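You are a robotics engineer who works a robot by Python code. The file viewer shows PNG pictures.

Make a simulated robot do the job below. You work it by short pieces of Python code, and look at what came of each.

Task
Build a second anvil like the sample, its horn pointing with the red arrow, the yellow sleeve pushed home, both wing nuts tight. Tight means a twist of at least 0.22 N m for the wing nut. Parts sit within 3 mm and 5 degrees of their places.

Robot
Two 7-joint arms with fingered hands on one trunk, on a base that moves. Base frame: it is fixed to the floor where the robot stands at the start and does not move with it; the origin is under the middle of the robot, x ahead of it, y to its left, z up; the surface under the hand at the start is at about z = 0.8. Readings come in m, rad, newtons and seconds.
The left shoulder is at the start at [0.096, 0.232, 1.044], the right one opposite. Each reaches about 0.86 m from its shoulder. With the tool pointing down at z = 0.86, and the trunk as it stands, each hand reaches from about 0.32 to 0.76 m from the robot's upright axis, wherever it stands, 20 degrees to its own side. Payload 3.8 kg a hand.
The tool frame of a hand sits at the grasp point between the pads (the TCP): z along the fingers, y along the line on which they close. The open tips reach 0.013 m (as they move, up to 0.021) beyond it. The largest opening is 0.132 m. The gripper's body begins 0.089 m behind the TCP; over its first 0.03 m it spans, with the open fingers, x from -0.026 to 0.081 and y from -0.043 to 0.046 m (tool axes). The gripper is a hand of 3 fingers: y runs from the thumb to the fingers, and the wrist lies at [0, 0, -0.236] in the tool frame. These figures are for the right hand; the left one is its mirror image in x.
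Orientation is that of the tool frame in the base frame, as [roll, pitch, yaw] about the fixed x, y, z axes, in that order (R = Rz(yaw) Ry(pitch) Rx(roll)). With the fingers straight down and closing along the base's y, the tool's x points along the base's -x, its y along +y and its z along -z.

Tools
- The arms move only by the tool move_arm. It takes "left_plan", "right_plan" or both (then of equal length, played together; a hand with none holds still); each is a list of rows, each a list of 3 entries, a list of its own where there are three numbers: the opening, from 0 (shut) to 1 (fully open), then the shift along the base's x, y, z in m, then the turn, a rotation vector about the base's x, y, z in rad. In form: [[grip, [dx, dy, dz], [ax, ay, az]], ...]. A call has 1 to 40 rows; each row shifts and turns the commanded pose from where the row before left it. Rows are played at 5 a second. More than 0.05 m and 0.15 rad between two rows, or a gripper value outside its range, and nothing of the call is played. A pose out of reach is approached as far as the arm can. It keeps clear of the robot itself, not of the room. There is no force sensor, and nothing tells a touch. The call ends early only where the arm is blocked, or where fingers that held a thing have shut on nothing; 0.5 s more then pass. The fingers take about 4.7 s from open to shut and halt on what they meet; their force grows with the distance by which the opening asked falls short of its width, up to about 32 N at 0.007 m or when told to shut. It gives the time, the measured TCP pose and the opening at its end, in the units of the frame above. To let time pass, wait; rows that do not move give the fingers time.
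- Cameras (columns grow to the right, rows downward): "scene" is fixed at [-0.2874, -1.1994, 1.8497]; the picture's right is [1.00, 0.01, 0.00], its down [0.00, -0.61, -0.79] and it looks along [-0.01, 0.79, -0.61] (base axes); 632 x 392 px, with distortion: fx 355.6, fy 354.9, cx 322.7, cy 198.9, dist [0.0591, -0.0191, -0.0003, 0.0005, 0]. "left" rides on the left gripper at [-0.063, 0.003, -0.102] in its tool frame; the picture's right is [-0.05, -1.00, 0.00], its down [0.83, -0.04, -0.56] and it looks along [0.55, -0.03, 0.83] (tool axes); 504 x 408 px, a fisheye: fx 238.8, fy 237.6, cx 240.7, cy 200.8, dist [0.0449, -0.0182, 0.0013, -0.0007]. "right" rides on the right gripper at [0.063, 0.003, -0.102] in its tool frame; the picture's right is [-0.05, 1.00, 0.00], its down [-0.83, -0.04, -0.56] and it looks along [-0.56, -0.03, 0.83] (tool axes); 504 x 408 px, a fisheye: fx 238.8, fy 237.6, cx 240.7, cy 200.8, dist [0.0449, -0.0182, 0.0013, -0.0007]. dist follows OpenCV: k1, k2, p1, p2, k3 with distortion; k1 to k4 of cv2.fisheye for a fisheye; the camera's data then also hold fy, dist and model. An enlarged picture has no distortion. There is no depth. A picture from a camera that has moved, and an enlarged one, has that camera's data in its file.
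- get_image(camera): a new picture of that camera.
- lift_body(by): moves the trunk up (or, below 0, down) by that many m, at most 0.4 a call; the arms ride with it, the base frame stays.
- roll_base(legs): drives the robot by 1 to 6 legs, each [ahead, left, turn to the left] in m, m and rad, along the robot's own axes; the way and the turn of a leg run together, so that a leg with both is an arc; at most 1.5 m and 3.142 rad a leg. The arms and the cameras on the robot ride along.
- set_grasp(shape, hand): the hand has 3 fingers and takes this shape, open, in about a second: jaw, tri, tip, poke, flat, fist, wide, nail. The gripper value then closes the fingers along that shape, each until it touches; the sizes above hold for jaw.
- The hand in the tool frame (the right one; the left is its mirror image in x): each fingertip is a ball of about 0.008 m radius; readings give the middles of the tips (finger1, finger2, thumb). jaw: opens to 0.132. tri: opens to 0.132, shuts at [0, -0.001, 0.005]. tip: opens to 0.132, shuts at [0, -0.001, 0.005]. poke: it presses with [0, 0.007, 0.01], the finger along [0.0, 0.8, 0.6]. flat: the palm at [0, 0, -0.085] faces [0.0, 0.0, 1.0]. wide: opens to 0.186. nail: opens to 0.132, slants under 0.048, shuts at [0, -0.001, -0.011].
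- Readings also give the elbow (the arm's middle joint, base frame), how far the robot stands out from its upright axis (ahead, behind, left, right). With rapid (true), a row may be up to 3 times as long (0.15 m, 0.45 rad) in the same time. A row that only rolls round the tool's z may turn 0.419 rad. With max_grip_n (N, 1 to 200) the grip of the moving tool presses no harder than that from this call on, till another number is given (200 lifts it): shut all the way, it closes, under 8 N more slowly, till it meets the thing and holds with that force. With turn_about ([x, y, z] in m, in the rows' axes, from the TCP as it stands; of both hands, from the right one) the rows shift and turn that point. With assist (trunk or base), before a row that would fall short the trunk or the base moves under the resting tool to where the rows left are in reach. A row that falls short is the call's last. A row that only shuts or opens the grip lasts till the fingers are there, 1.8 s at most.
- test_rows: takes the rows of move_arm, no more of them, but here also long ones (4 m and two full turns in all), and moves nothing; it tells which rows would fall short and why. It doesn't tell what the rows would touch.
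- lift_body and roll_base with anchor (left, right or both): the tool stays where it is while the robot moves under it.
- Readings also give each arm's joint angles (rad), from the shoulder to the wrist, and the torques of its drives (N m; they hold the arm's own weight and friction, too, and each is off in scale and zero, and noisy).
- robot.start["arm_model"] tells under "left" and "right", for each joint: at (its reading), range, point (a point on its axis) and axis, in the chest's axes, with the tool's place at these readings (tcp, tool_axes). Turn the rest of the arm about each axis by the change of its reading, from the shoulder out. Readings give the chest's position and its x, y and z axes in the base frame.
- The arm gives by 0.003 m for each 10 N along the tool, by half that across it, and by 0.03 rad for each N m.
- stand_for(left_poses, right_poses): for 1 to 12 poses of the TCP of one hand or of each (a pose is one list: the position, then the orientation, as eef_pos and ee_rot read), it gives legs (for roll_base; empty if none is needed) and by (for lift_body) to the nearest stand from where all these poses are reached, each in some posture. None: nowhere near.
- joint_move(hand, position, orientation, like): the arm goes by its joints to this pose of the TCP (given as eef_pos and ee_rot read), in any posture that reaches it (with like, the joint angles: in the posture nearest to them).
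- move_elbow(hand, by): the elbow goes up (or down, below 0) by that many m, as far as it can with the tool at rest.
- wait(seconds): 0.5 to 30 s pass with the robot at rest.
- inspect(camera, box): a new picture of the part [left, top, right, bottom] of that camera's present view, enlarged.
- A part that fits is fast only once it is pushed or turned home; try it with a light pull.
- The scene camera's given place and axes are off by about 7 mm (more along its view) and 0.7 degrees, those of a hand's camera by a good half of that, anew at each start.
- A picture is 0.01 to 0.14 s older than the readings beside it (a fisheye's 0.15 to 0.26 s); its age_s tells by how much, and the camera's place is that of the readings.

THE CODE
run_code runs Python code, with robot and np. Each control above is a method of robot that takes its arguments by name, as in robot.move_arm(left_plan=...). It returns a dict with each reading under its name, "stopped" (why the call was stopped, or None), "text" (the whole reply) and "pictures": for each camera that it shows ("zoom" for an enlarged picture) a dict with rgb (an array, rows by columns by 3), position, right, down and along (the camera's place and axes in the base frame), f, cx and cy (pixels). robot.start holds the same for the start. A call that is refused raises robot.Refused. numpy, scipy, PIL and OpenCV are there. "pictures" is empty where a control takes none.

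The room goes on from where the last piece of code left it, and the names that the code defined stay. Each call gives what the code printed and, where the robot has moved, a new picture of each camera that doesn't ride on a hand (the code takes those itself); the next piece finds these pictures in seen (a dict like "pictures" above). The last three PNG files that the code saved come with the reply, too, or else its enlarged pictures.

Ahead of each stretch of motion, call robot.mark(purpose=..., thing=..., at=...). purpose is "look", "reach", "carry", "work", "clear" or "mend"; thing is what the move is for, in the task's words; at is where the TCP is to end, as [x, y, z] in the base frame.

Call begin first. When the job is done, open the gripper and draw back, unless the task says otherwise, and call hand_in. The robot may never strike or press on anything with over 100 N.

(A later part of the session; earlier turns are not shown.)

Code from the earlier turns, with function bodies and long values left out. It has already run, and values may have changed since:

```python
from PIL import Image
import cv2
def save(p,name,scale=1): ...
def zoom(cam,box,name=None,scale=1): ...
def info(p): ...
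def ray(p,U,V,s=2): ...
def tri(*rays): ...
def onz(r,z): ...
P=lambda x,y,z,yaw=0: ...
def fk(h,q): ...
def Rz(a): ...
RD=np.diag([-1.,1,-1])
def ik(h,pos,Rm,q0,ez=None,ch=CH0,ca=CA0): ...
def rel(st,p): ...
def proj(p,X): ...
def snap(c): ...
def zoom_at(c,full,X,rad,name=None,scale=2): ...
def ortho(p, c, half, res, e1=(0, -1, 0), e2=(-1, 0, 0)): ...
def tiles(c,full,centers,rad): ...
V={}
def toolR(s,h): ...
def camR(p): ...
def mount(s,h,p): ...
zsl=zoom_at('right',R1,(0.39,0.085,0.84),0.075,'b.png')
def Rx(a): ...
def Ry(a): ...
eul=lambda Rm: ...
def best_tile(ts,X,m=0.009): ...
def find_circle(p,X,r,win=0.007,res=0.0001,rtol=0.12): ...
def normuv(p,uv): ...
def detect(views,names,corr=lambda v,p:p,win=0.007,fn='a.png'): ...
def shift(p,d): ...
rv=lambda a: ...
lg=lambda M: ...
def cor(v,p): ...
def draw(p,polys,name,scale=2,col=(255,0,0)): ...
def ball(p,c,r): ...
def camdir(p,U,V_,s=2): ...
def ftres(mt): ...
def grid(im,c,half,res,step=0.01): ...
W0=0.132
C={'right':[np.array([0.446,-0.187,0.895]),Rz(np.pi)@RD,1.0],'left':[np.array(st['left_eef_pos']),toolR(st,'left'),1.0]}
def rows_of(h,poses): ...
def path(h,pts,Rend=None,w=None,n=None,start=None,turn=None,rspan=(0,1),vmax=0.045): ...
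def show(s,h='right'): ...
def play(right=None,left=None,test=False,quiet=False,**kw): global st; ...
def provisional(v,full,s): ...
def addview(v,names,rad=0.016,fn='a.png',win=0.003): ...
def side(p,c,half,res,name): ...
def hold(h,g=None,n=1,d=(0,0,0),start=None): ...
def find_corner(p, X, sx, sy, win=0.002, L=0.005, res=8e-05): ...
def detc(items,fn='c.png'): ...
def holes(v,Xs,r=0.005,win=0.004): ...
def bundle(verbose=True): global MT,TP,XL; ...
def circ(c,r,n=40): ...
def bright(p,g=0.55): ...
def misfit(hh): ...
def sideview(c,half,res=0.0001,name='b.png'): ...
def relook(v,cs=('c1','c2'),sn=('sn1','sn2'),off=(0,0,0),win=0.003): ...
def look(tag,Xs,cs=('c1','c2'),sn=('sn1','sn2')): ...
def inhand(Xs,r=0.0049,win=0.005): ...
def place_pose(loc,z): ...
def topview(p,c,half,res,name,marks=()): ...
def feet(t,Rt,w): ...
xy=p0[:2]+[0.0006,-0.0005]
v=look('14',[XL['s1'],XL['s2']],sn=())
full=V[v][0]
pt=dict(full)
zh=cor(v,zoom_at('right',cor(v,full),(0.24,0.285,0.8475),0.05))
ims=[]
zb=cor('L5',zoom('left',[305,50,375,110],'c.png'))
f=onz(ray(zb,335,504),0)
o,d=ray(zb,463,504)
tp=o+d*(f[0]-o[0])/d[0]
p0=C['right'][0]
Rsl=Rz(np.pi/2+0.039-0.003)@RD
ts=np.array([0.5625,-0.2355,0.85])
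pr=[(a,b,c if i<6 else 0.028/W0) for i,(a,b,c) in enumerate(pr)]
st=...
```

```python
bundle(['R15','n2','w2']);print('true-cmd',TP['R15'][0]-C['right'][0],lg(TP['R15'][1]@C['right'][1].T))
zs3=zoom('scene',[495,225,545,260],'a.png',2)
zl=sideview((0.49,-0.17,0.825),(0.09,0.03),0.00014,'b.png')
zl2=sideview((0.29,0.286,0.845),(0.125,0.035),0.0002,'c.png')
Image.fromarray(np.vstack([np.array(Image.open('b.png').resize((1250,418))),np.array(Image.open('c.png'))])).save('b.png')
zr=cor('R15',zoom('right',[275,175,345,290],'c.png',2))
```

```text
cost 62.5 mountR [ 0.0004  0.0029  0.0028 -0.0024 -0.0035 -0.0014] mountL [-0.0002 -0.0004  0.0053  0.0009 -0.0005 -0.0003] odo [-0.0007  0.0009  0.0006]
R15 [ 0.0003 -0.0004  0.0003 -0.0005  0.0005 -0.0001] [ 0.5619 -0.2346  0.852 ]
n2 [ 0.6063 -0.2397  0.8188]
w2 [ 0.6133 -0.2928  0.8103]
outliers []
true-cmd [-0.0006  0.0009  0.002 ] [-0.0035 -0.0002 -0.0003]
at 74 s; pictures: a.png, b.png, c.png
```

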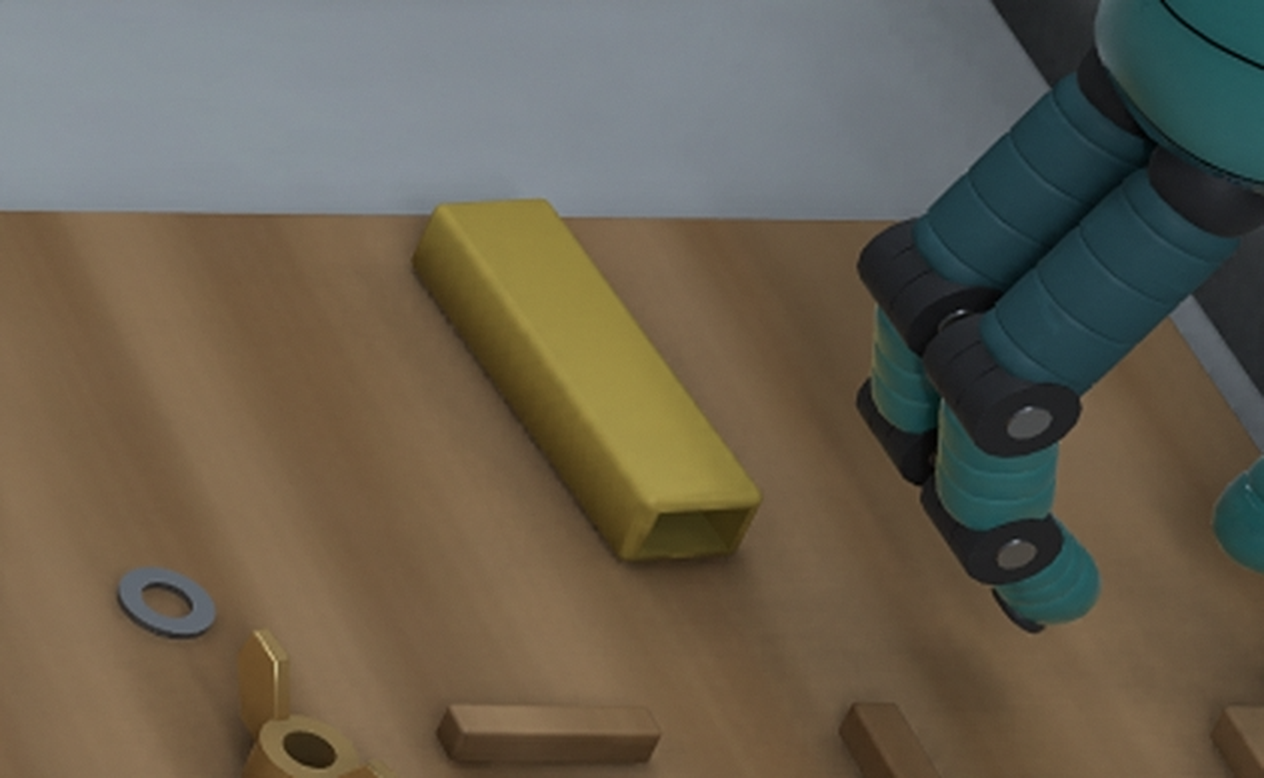

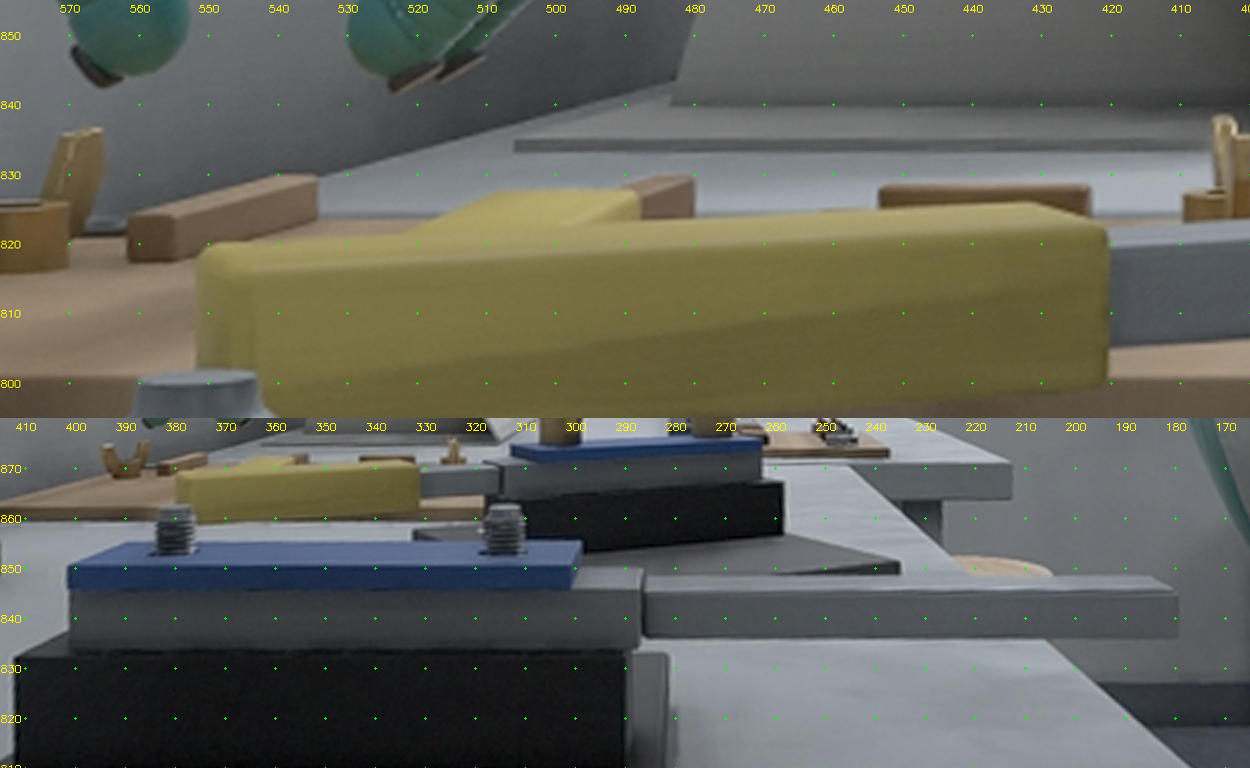

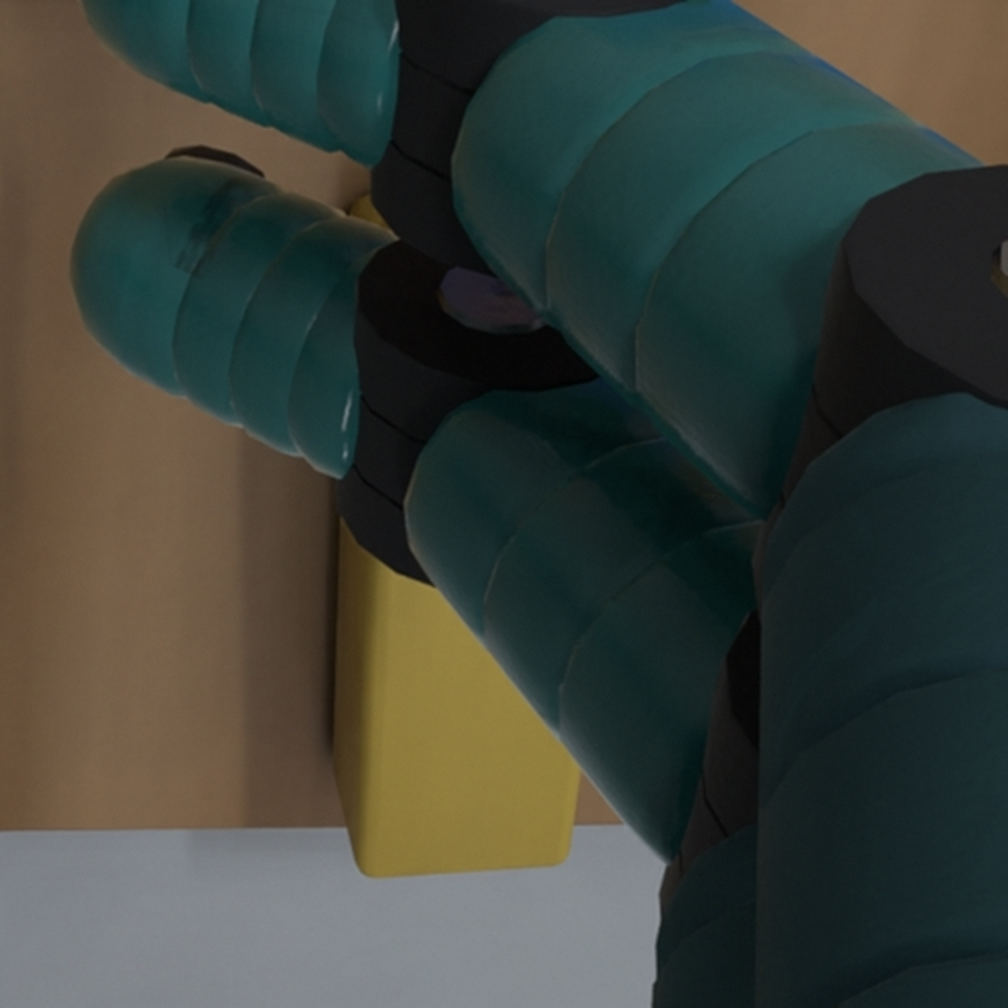

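```python
a1=onz(ray(zr,360,878),0.8245);a2=onz(ray(zr,570,866),0.8245);b1=onz(ray(zr,333,745),0.809);b2=onz(ray(zr,339,520),0.809);b3=onz(ray(zr,348,205),0.809)
print(a1,a2,b1,b2,b3)
e=b3-b1;e/=np.linalg.norm(e);ang=np.arctan2(e[1],e[0]);print(e,ang)
ts=(a1+a2)/2+0.026*e;ts[2]=0.845;print(ts)
assert abs(ang+1.5)<0.15
robot.mark(purpose='reach',thing='yellow sleeve',at=[float(ts[0]),float(ts[1]),0.8215])
pr=path('right',[(C['right'][0]+ts)/2+[0,0,0.003],ts],Rz(np.pi+ang)@RD,n=6)
pr=[(a,b,0.033/W0) for a,b,c in pr]
play(pr);st=robot.wait(seconds=0.5)
addview('R16',['w1'])
zsv=cor('R16',zoom_at('right',cor('R16',V['R16'][0]),ts*[1,1,0]+[0,-0.012,0.82],0.05))
topview(zsv,ts*[1,1,0]+[0,-0.012,0.8245],0.05,0.00011,'c.png',feet(*TP['R16'],0.033))
save(V['R16'][0],'b.png',2)
```

```text
[ 0.5129 -0.129   0.8245] [ 0.4912 -0.1306  0.8245] [ 0.5131 -0.1317  0.809 ] [ 0.5162 -0.1654  0.809 ] [ 0.5197 -0.2036  0.809 ]
[ 0.0904 -0.9959  0.    ] -1.4802720138611758
[ 0.5044 -0.1557  0.845 ]
t 76.0 stopped None right pos [0.5038, -0.1562, 0.8469] err [-0.0006 -0.0005  0.0019] rerr [-0.0005 -0.0057 -0.0037] w 0.0336
   tips [[0.0123, 0.0249, 0.005], [-0.0116, 0.0235, 0.0042], [0.0, -0.0258, 0.0039]] q [0.878, 1.827, -0.887, 1.899, -1.443, 1.157, 0.77] tq [6.11, 16.6, 8.74, -0.77, 0.07, -0.03, -0.05] elb [0.3011, -0.3421, 1.1975]
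    ["right joints allow a turn about the tool's z of: [2.094, -3.665]"]
R16 w1 [ 0.412  -0.2188  0.8103] 0.008
at 77 s; pictures: scene, a.png, c.png, b.png
```

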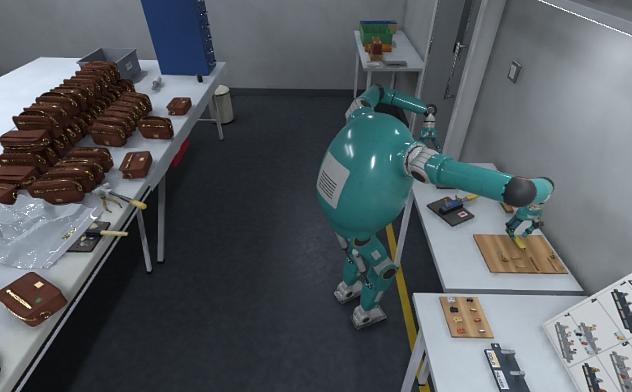

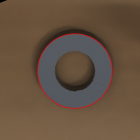

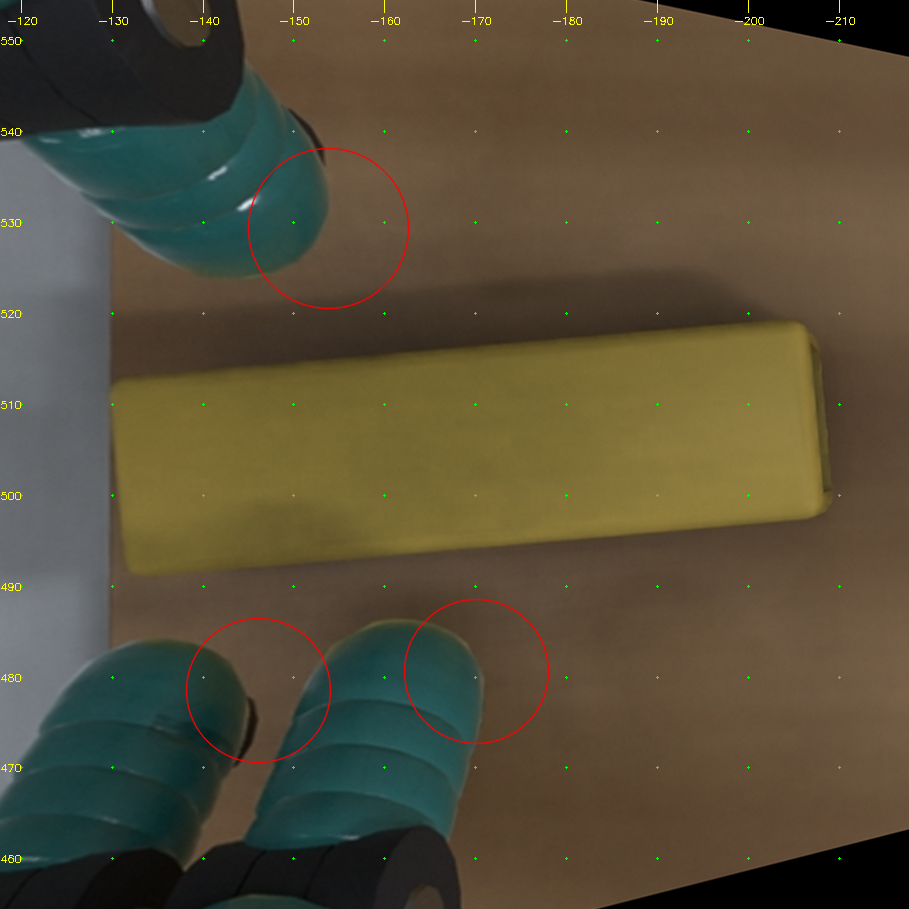

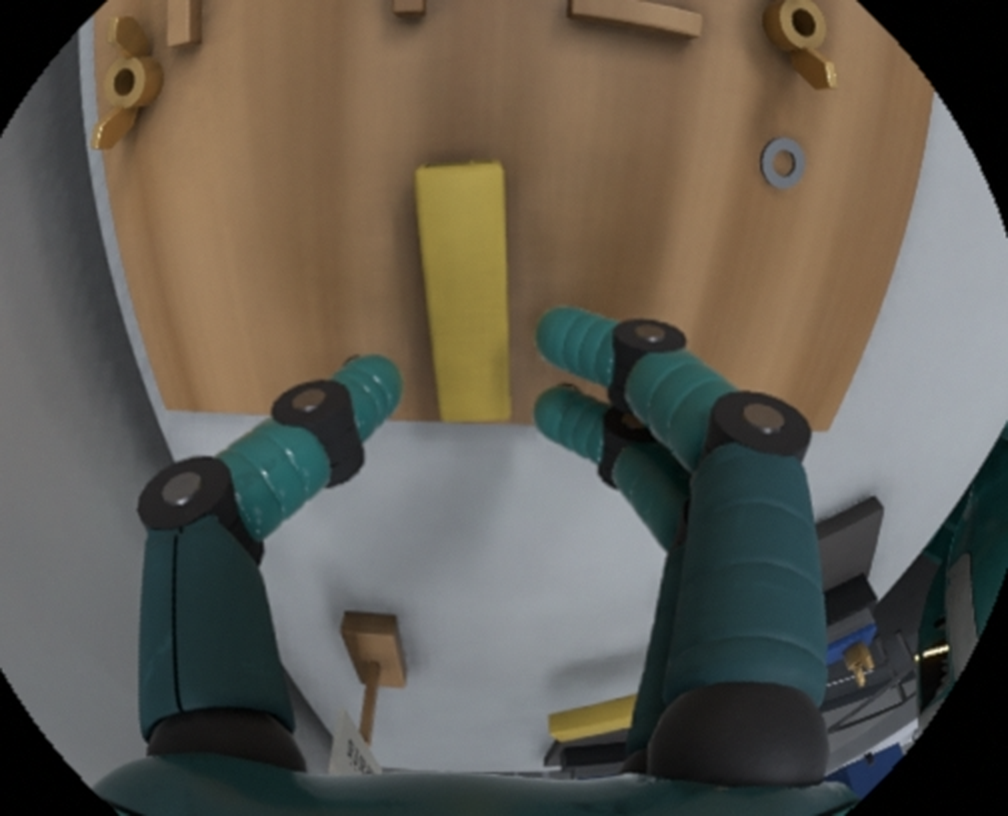

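```python
t2=ts+0.007*e;t2[2]=0.8207
pr=path('right',[t2],n=5);pr+=hold('right',None,1,start=pr[-1]);pr+=hold('right',0,1,start=pr[-1])
play(pr,max_grip_n=7.5)
st=robot.wait(seconds=0.5);show(st)
if 0.018<st['right_width']<0.025:
    robot.mark(purpose='carry',thing='yellow sleeve',at=[0.13,0.285,0.848])
    play(path('right',[t2+[0,0,0.03]],n=4),max_grip_n=14);st=robot.wait(seconds=0.5)
    addview('R17',[])
    t,Rt=TP['R17']
    zsv=cor('R17',zoom_at('right',cor('R17',V['R17'][0]),t+0.008*Rt[:,0],0.05))
    def toolview(p,t,Rt,z,name,half=(0.06,0.02),res=0.0001,x0=0.01):
        im=ortho(p,t+Rt@[x0,0,z],half,res,e1=Rt[:,0],e2=Rt[:,1]);H,W=im.shape[:2]
        for i in range(-12,13):
            u=int(round(W/2+(i*0.01-x0)/res));cv2.putText(im,str(i*10),(u-8,12),0,0.35,(255,255,0),1)
            for j in range(-4,5): cv2.circle(im,(u,int(round(H/2+j*0.01/res))),1,(0,255,0),-1)
        Image.fromarray(im).save(name);return im
    toolview(zsv,t,Rt,-0.0018,'a.png')
    save(V['R17'][0],'b.png',2)
```

```text
t 79.2 stopped None right pos [0.5046, -0.1636, 0.8219] err [-0.0005 -0.0009  0.0012] rerr [-0.0007 -0.0037 -0.0037] w 0.0202
   tips [[0.0117, 0.018, 0.0047], [-0.012, 0.018, 0.0051], [-0.0004, -0.0164, 0.0043]] q [0.841, 1.799, -0.909, 1.874, -1.471, 1.107, 0.756] tq [5.63, 16.4, 7.83, -0.52, 0.13, 0.21, -0.07] elb [0.3028, -0.3404, 1.1883]
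    ["right joints allow a turn about the tool's z of: [2.269, -3.665]"]
t 79.7 stopped None right pos [0.5046, -0.1636, 0.8219] err [-0.0005 -0.0009  0.0012] rerr [-0.0008 -0.0027 -0.0017] w 0.0202
   tips [[0.0117, 0.018, 0.0047], [-0.012, 0.018, 0.0051], [-0.0004, -0.0164, 0.0043]] q [0.841, 1.799, -0.909, 1.873, -1.471, 1.107, 0.756] tq [5.73, 16.82, 8.06, -0.14, -0.04, 0.01, 0.0] elb [0.3034, -0.3427, 1.187]
t 80.8 stopped None right pos [0.5051, -0.1621, 0.8521] err [0.     0.0006 0.0014] rerr [-0.0006 -0.0047 -0.0017] w 0.0187
   tips [[0.0124, 0.0171, 0.0042], [-0.0124, 0.0171, 0.0054], [-0.0004, -0.0164, 0.0043]] q [0.864, 1.852, -0.878, 1.894, -1.417, 1.148, 0.742] tq [6.1, 17.12, 8.85, -0.6, 0.06, 0.06, -0.05] elb [0.2953, -0.3477, 1.2056]
    ["right joints allow a turn about the tool's z of: [2.269, -3.665]"]
at 81 s; pictures: scene, a.png, b.png
```

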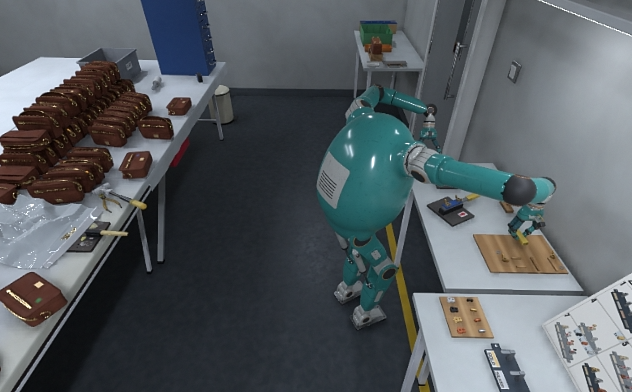

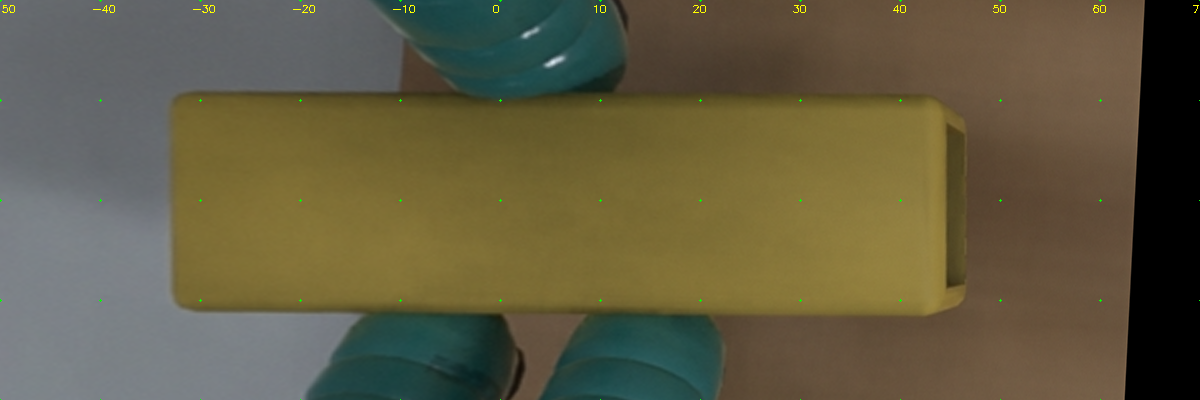

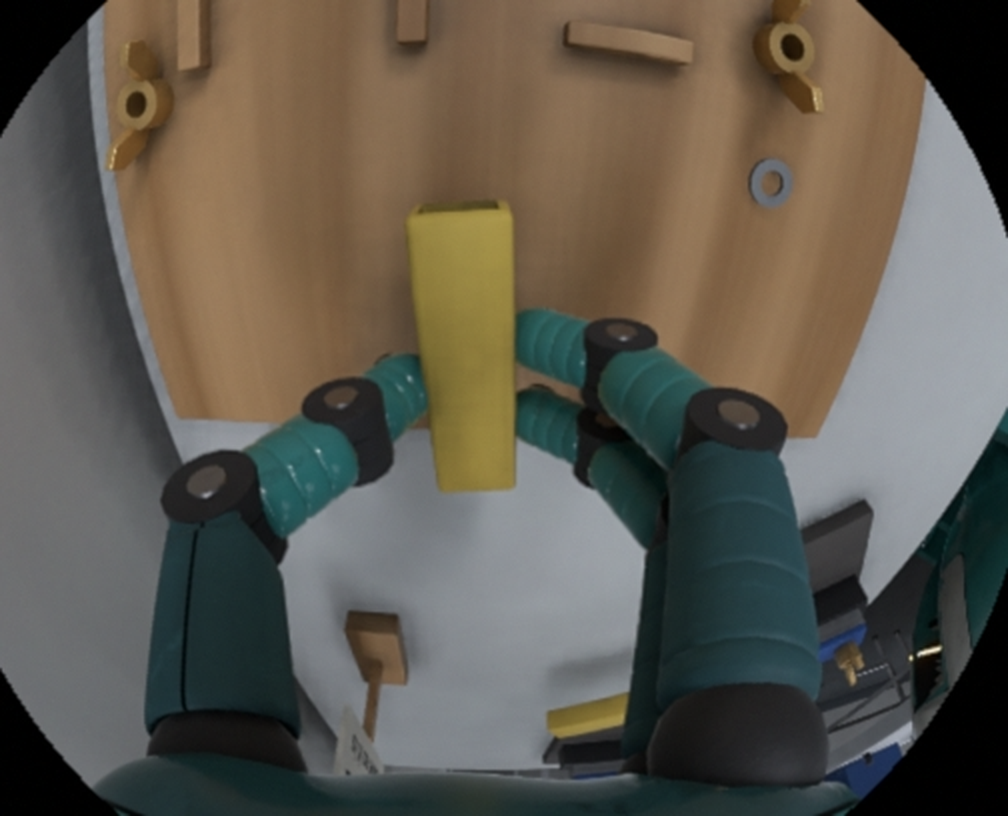

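```python
Rt=Rz(np.pi+0.007)@RD
pr=path('right',[(0.49,-0.13,0.885),(0.43,0.0,0.912),(0.29,0.19,0.905),(0.16,0.268,0.882),(0.131,0.284,0.865),(0.129,0.286,0.8478)],Rt,n=26,rspan=(0,0.85))
if play(pr,test=True):
    play(pr);st=robot.wait(seconds=0.5)
    addview('R18',[])
    t,Rt=TP['R18']
    zsv=cor('R18',zoom_at('right',cor('R18',V['R18'][0]),t+0.03*Rt[:,0],0.065))
    toolview(zsv,t,Rt,-0.0003,'a.png',half=(0.07,0.02),x0=0.03)
    save(V['R18'][0],'b.png',2)
    zl=sideview((0.17,0.286,0.85),(0.085,0.03),0.000125,'c.png')
```

```text
every row is in reach
right fingertips at the last pose, as now bent (base frame): [[0.141, 0.269, 0.844], [0.117, 0.269, 0.844], [0.129, 0.303, 0.845]]
t 86.9 stopped None right pos [0.1299, 0.2858, 0.8483] err [ 0.0009 -0.0002  0.0005] rerr [ 0.0046 -0.001   0.001 ] w 0.0187
   tips [[0.0124, 0.0171, 0.0042], [-0.0124, 0.0171, 0.0054], [-0.0004, -0.0164, 0.0043]] q [1.681, 0.269, -1.306, 2.019, -1.794, 1.653, 0.972] tq [10.77, 3.01, 9.25, 1.55, -0.07, -0.11, 0.01] elb [0.3592, 0.0967, 1.0676]
    ["right joints allow a turn about the tool's z of: [2.094, -4.014]"]
at 87 s; pictures: scene, a.png, b.png, c.png
```

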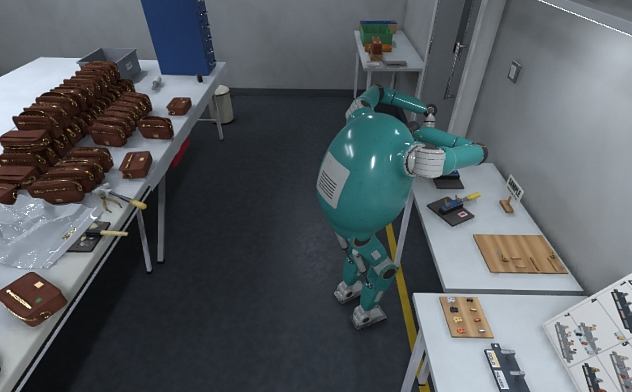

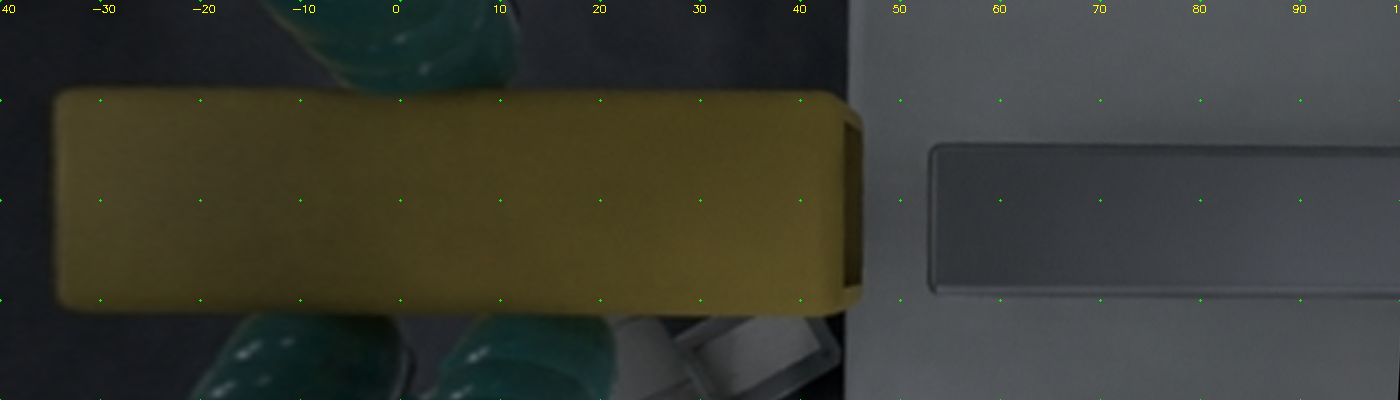

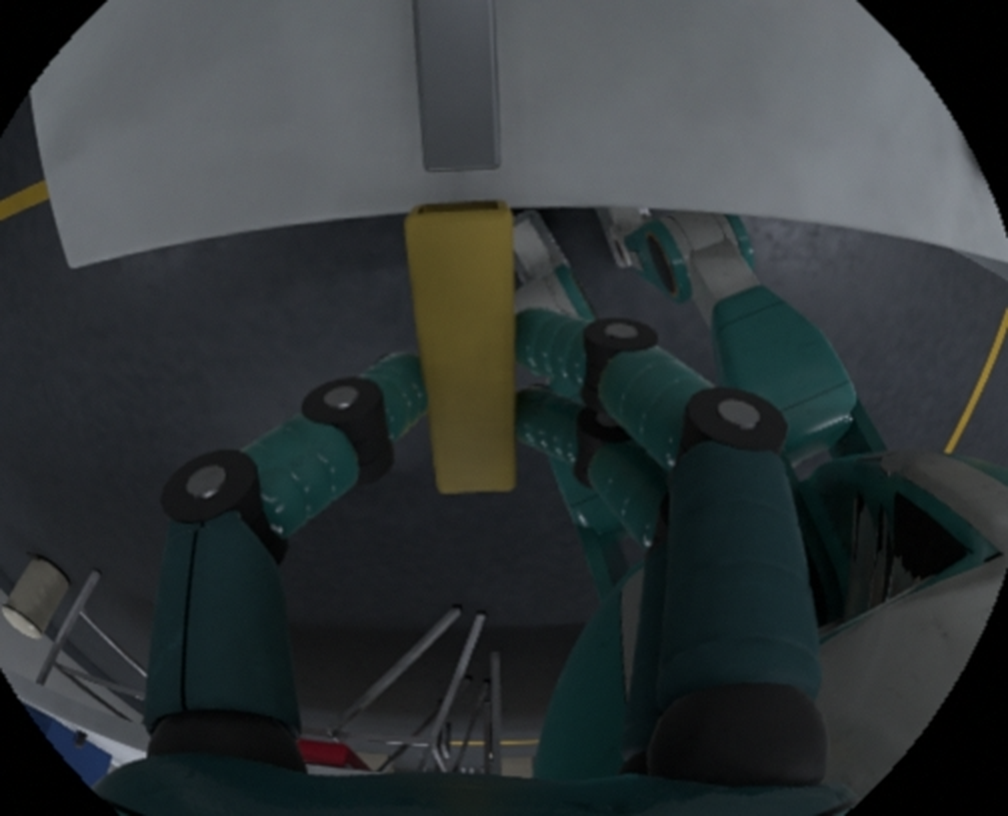

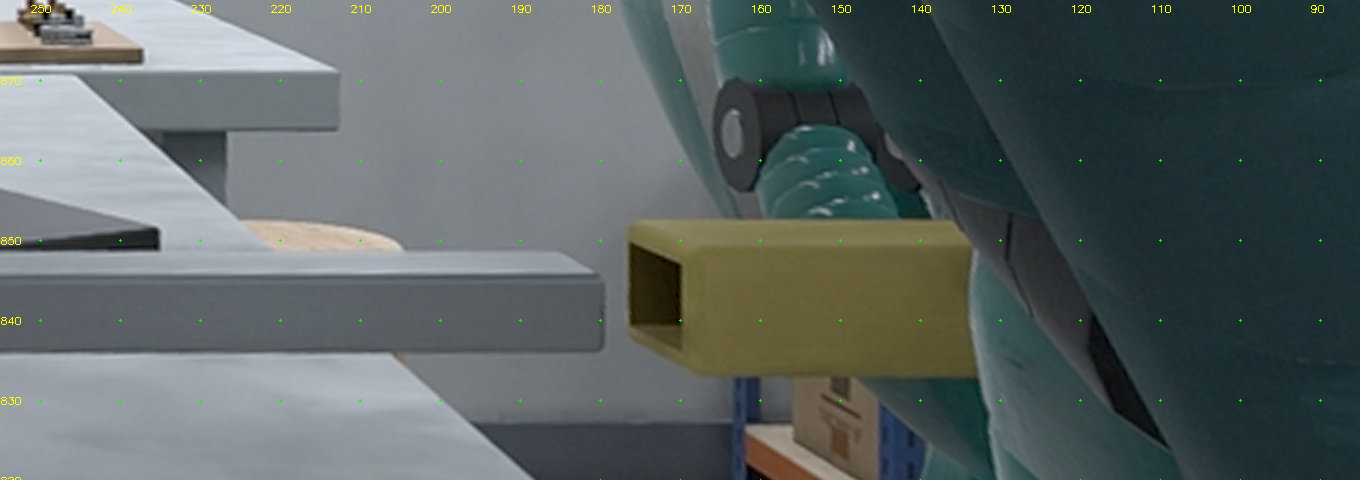

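```python
p0=C['right'][0]
play(path('right',[p0+[0.006,-0.0015,-0.0009]],Rx(-0.003)@C['right'][1],n=3));st=robot.wait(seconds=0.5)
def sleeve_look(tag,cx=0.18,half=0.03):
    addview(tag,[])
    t,Rt=TP[tag]
    zsv=cor(tag,zoom_at('right',cor(tag,V[tag][0]),t+0.05*Rt[:,0],0.03))
    toolview(bright(zsv),t,Rt,-0.0003,'a.png',half=(0.03,0.015),res=0.00005,x0=0.05)
    return sideview((cx,0.286,0.843),(half,0.015),half/600,'c.png')
zl=sleeve_look('R19')
```

```text
t 88.3 stopped None right pos [0.1344, 0.2852, 0.8478] err [-0.0006  0.0007  0.0009] rerr [0.0004 0.003  0.001 ] w 0.0187
   tips [[0.0124, 0.0171, 0.0042], [-0.0124, 0.0171, 0.0054], [-0.0004, -0.0164, 0.0043]] q [1.679, 0.283, -1.304, 2.016, -1.787, 1.653, 0.956] tq [10.65, 3.53, 8.72, 1.46, -0.11, -0.16, -0.05] elb [0.3617, 0.0925, 1.0693]
    ["right joints allow a turn about the tool's z of: [2.094, -4.014]"]
at 89 s; pictures: scene, a.png, c.png
```

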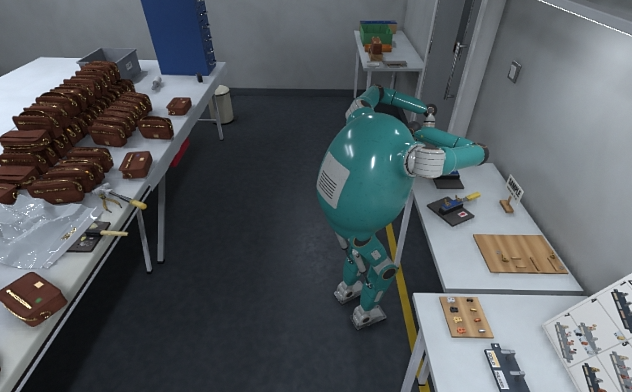

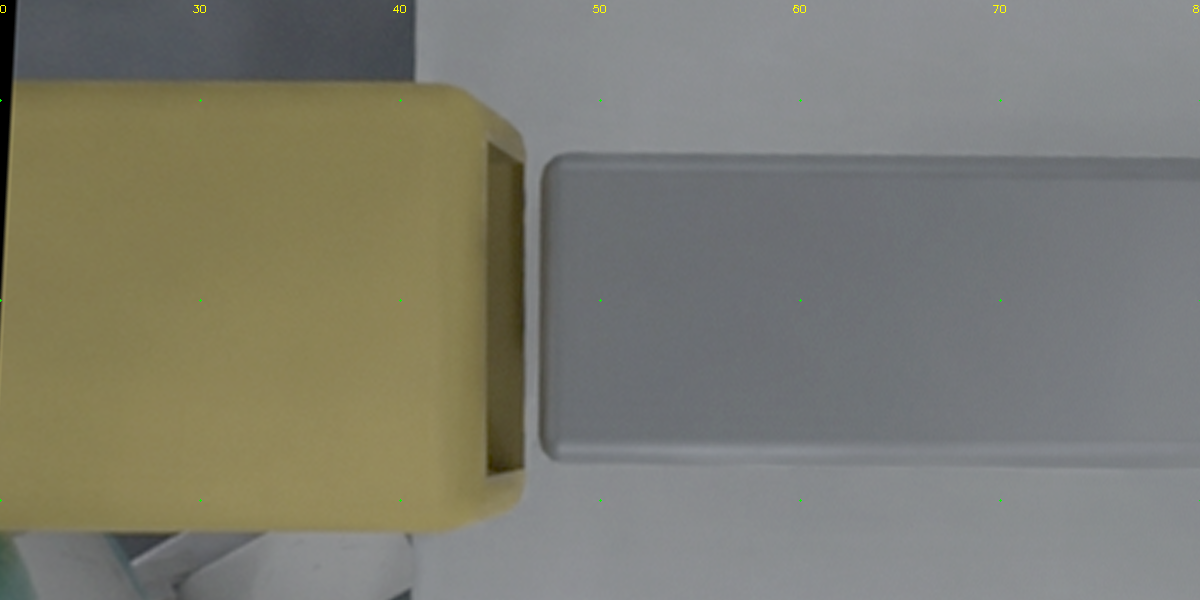

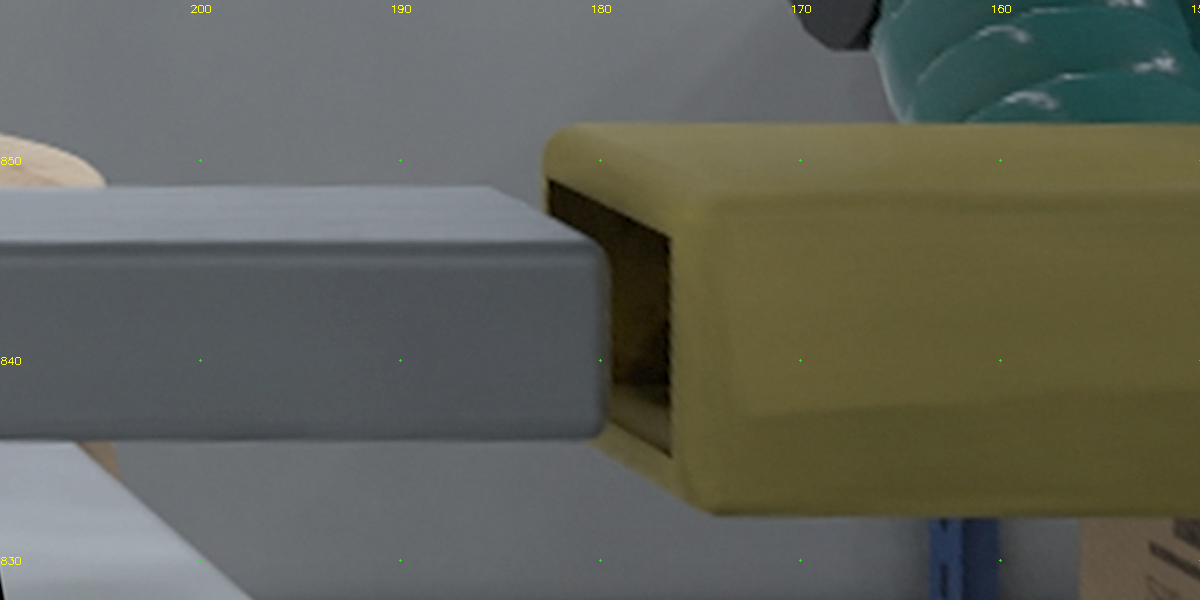

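```python
robot.mark(purpose='work',thing='yellow sleeve',at=[0.2135,0.2845,0.8472])
p0=C['right'][0]
play(path('right',[p0+[0.002,0,0.0003],p0+[0.011,0,0.0003]],n=5));st=robot.wait(seconds=0.5)
zl=sleeve_look('R20')
```

```text
t 90.1 stopped None right pos [0.147, 0.2854, 0.8487] err [0.001  0.0009 0.0015] rerr [0.0004 0.003  0.001 ] w 0.0186
   tips [[0.0124, 0.0171, 0.0042], [-0.0124, 0.0171, 0.0054], [-0.0004, -0.0164, 0.0043]] q [1.676, 0.311, -1.3, 2.014, -1.784, 1.649, 0.927] tq [10.89, 3.38, 9.19, 1.26, -0.03, -0.12, -0.03] elb [0.3677, 0.0838, 1.0666]
    ["right joints allow a turn about the tool's z of: [2.094, -3.84]"]
at 91 s; pictures: scene, a.png, c.png
```

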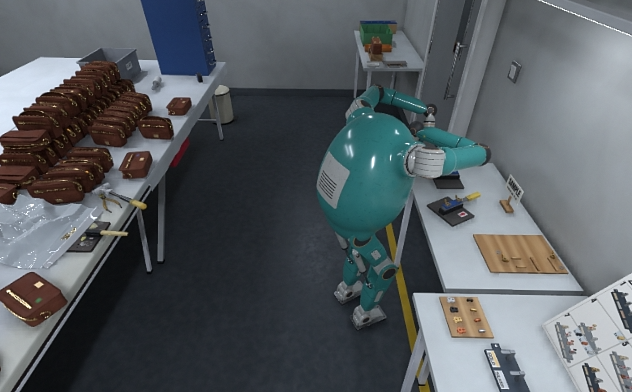

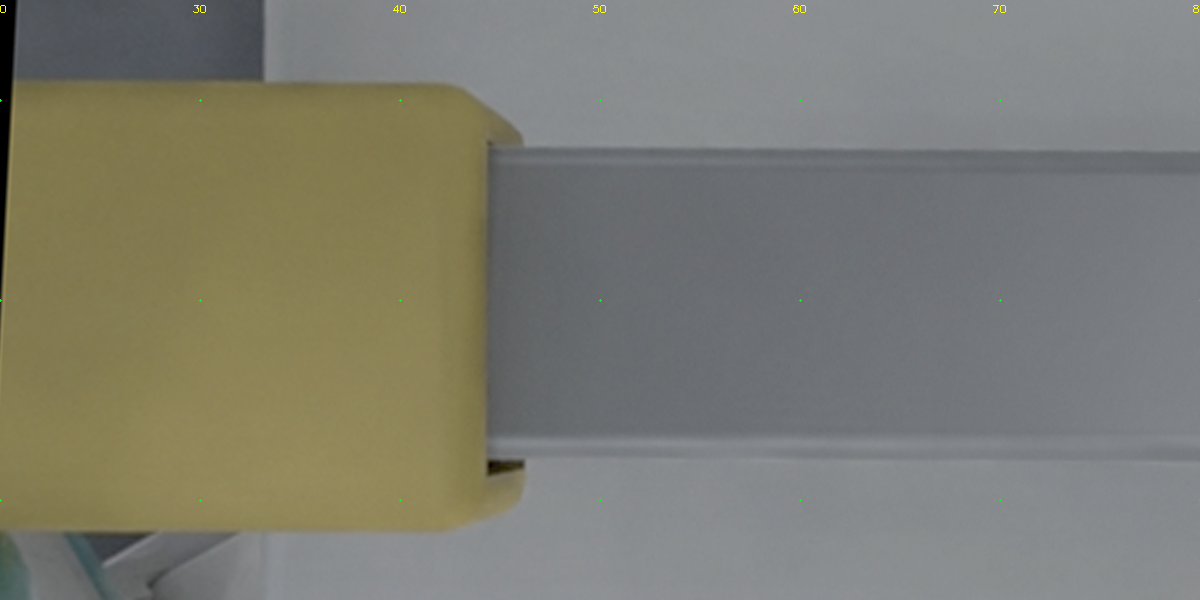

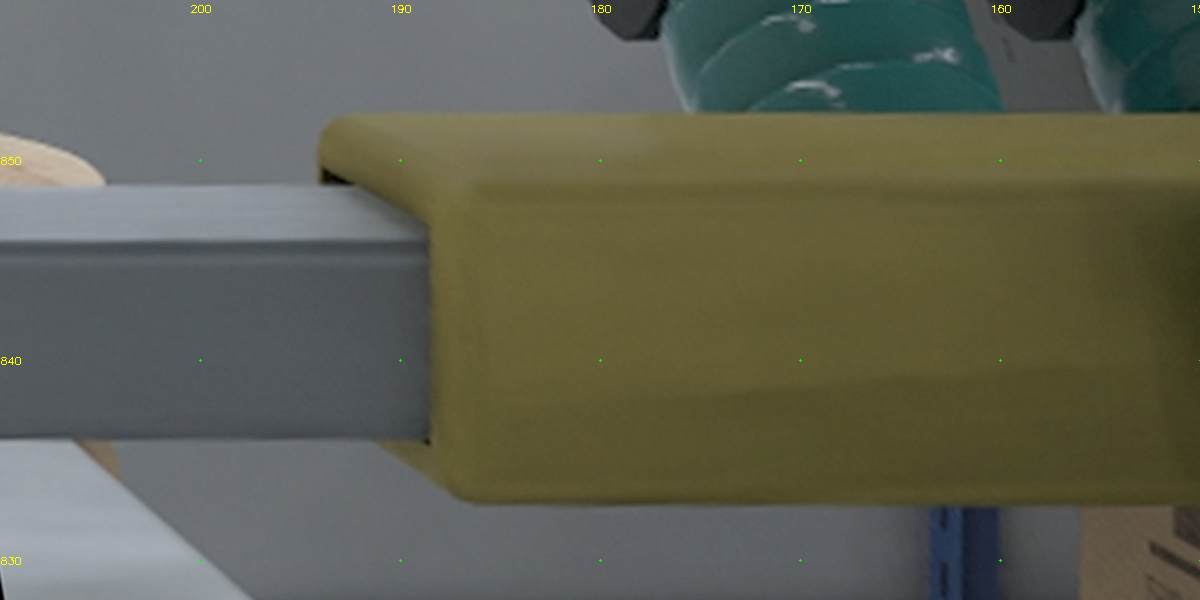

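```python
p0=C['right'][0]
play(path('right',[p0+[0.055,0.0002,-0.0003]],n=10));st=robot.wait(seconds=0.5)
zl=sleeve_look('R21',0.26,0.07)
```

```text
t 92.9 stopped None right pos [0.1998, 0.2843, 0.8474] err [-0.0012 -0.0004  0.0005] rerr [0.0004 0.003  0.002 ] w 0.0186
   tips [[0.0124, 0.0171, 0.0042], [-0.0124, 0.0171, 0.0054], [-0.0004, -0.0164, 0.0043]] q [1.66, 0.429, -1.279, 1.974, -1.77, 1.625, 0.77] tq [11.5, 4.02, 9.44, 1.25, -0.05, -0.04, -0.01] elb [0.3892, 0.0505, 1.0747]
    ["right joints allow a turn about the tool's z of: [2.269, -3.665]"]
at 93 s; pictures: scene, a.png, c.png
```

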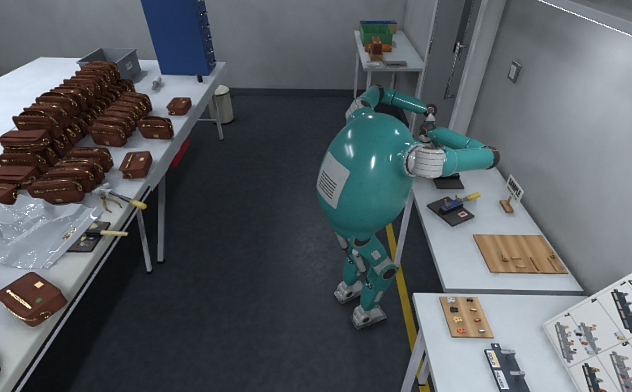

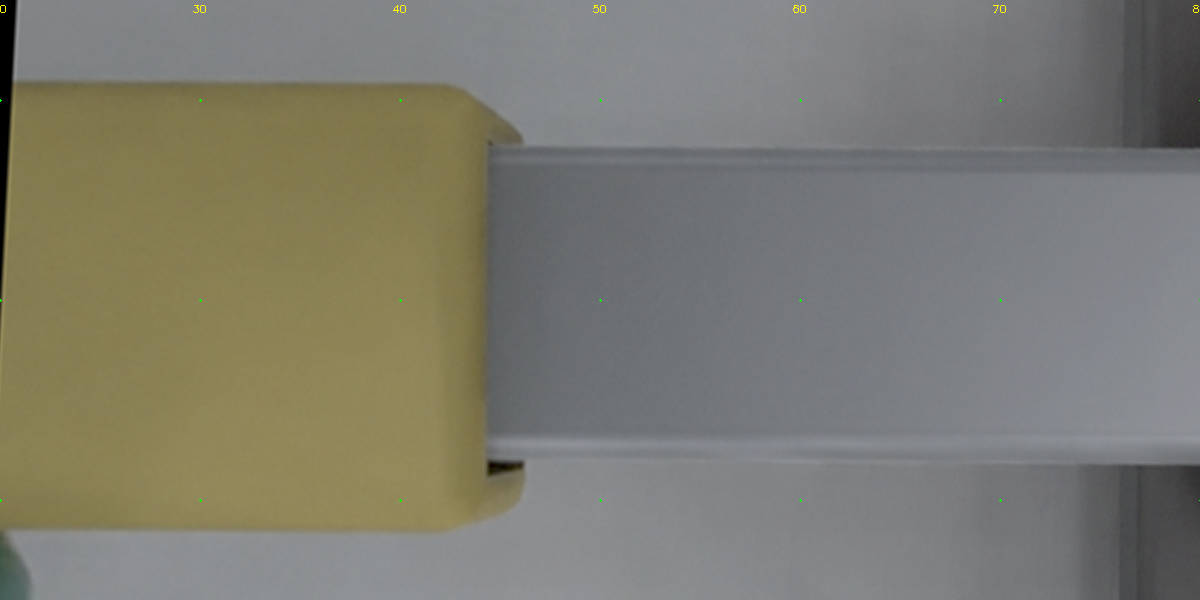

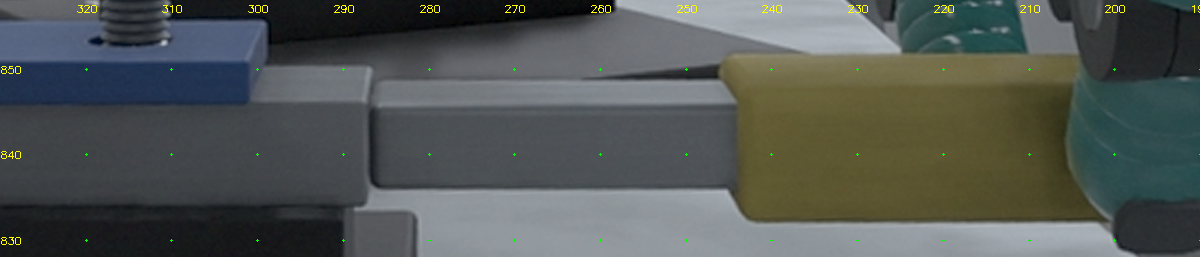

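```python
def wrench(s,tq0,h='right'):
    ca=np.array(s['chest axes']).T;p,Rr,P_,A_=fk(h,s[h+'_joint angles'])
    J=np.cross(A_,p-P_)@ca.T;dt=np.array(s[h+'_joint torques'])-tq0;w=1/np.array([.5,.5,.4,.25,.08,.08,1])
    return np.linalg.lstsq(J*w[:,None],dt*w,rcond=None)[0]
tq0=np.array([11.7,4.1,9.5,1.25,-0.06,-0.1,-0.01])
p0=C['right'][0]
play(hold('right',None,1)+path('right',[p0+[0.0145,0.0002,0]],n=6),max_grip_n=25);print('F',wrench(st,tq0));st=robot.wait(seconds=0.5);print('F',wrench(st,tq0))
zl=sleeve_look('R22',0.28,0.045)
```

```text
t 95.2 stopped None right pos [0.2139, 0.286, 0.847] err [-0.0016  0.0011  0.0001] rerr [0.0004 0.003  0.002 ] w 0.0194
   tips [[0.0119, 0.0169, 0.0046], [-0.012, 0.0154, 0.0036], [-0.0004, -0.0164, 0.0043]] q [1.656, 0.456, -1.276, 1.958, -1.766, 1.62, 0.728] tq [12.2, 6.03, 9.35, 0.6, -0.44, 0.36, -0.06] elb [0.3958, 0.0447, 1.0744]
    ["right joints allow a turn about the tool's z of: [2.269, -3.665]"]
F [ 2.6654 -0.3922  0.2988]
F [ 3.5174 -0.6429  0.7647]
at 96 s; pictures: scene, a.png, c.png
```

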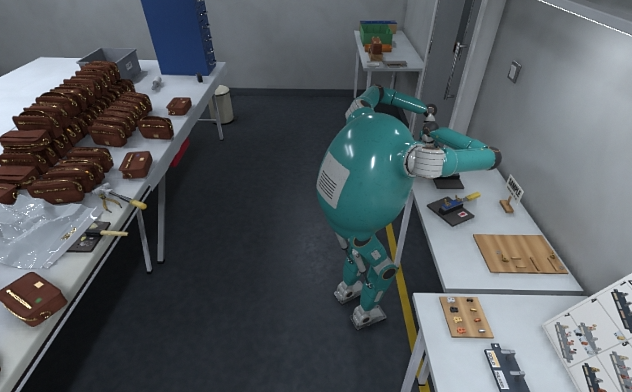

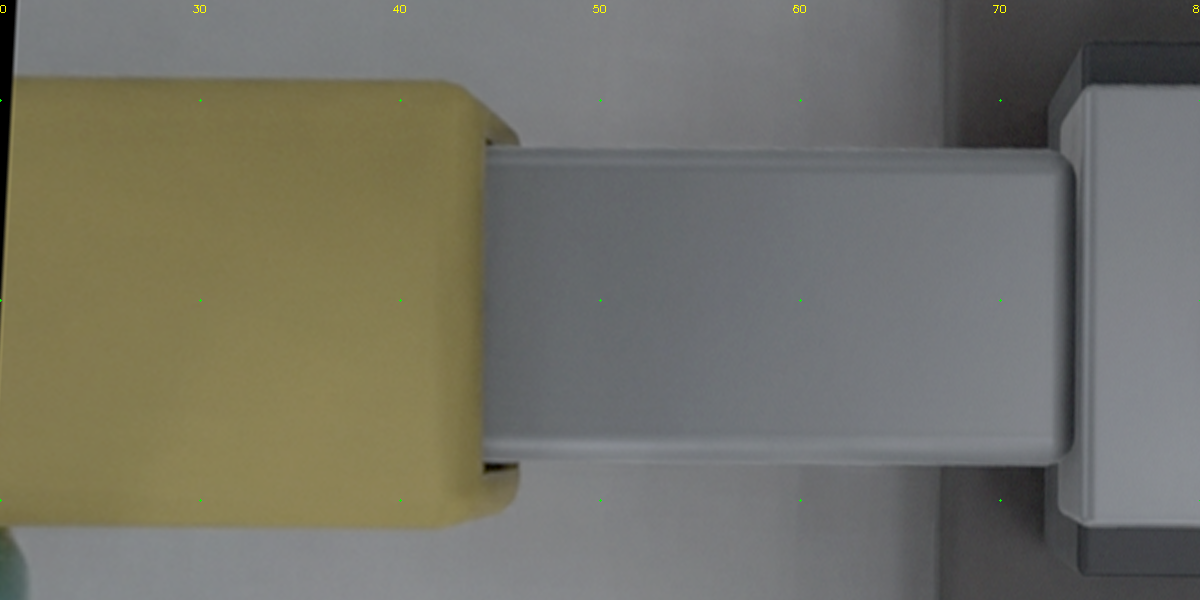

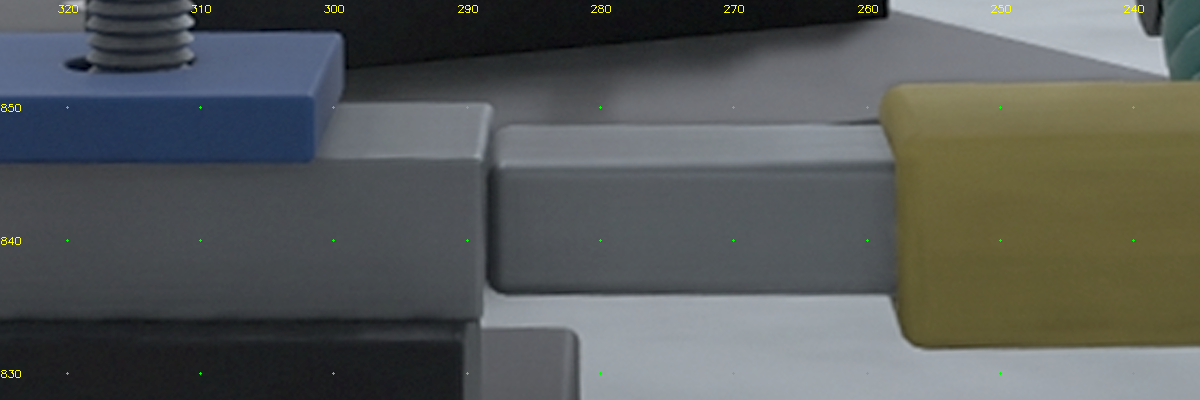

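```python
p0=C['right'][0]
play(path('right',[p0+[0.003,0,-0.0001]],n=3));print('F',wrench(st,tq0));st=robot.wait(seconds=0.5);print('F',wrench(st,tq0))
zl=sleeve_look('R23',0.28,0.045)
```

```text
t 96.5 stopped None right pos [0.2144, 0.2861, 0.8471] err [-0.0041  0.0012  0.0003] rerr [-0.0016  0.005   0.006 ] w 0.0194
   tips [[0.0119, 0.0169, 0.0046], [-0.012, 0.0154, 0.0036], [-0.0004, -0.0164, 0.0043]] q [1.655, 0.459, -1.274, 1.957, -1.765, 1.616, 0.721] tq [12.67, 10.22, 9.69, -0.78, -1.76, 1.76, -0.04] elb [0.3911, 0.0467, 1.0792]
    ["right joints allow a turn about the tool's z of: [2.269, -3.665]"]
F [10.6031 -1.2413  1.7175]
F [11.0527 -1.2395  1.0973]
at 97 s; pictures: scene, a.png, c.png
```

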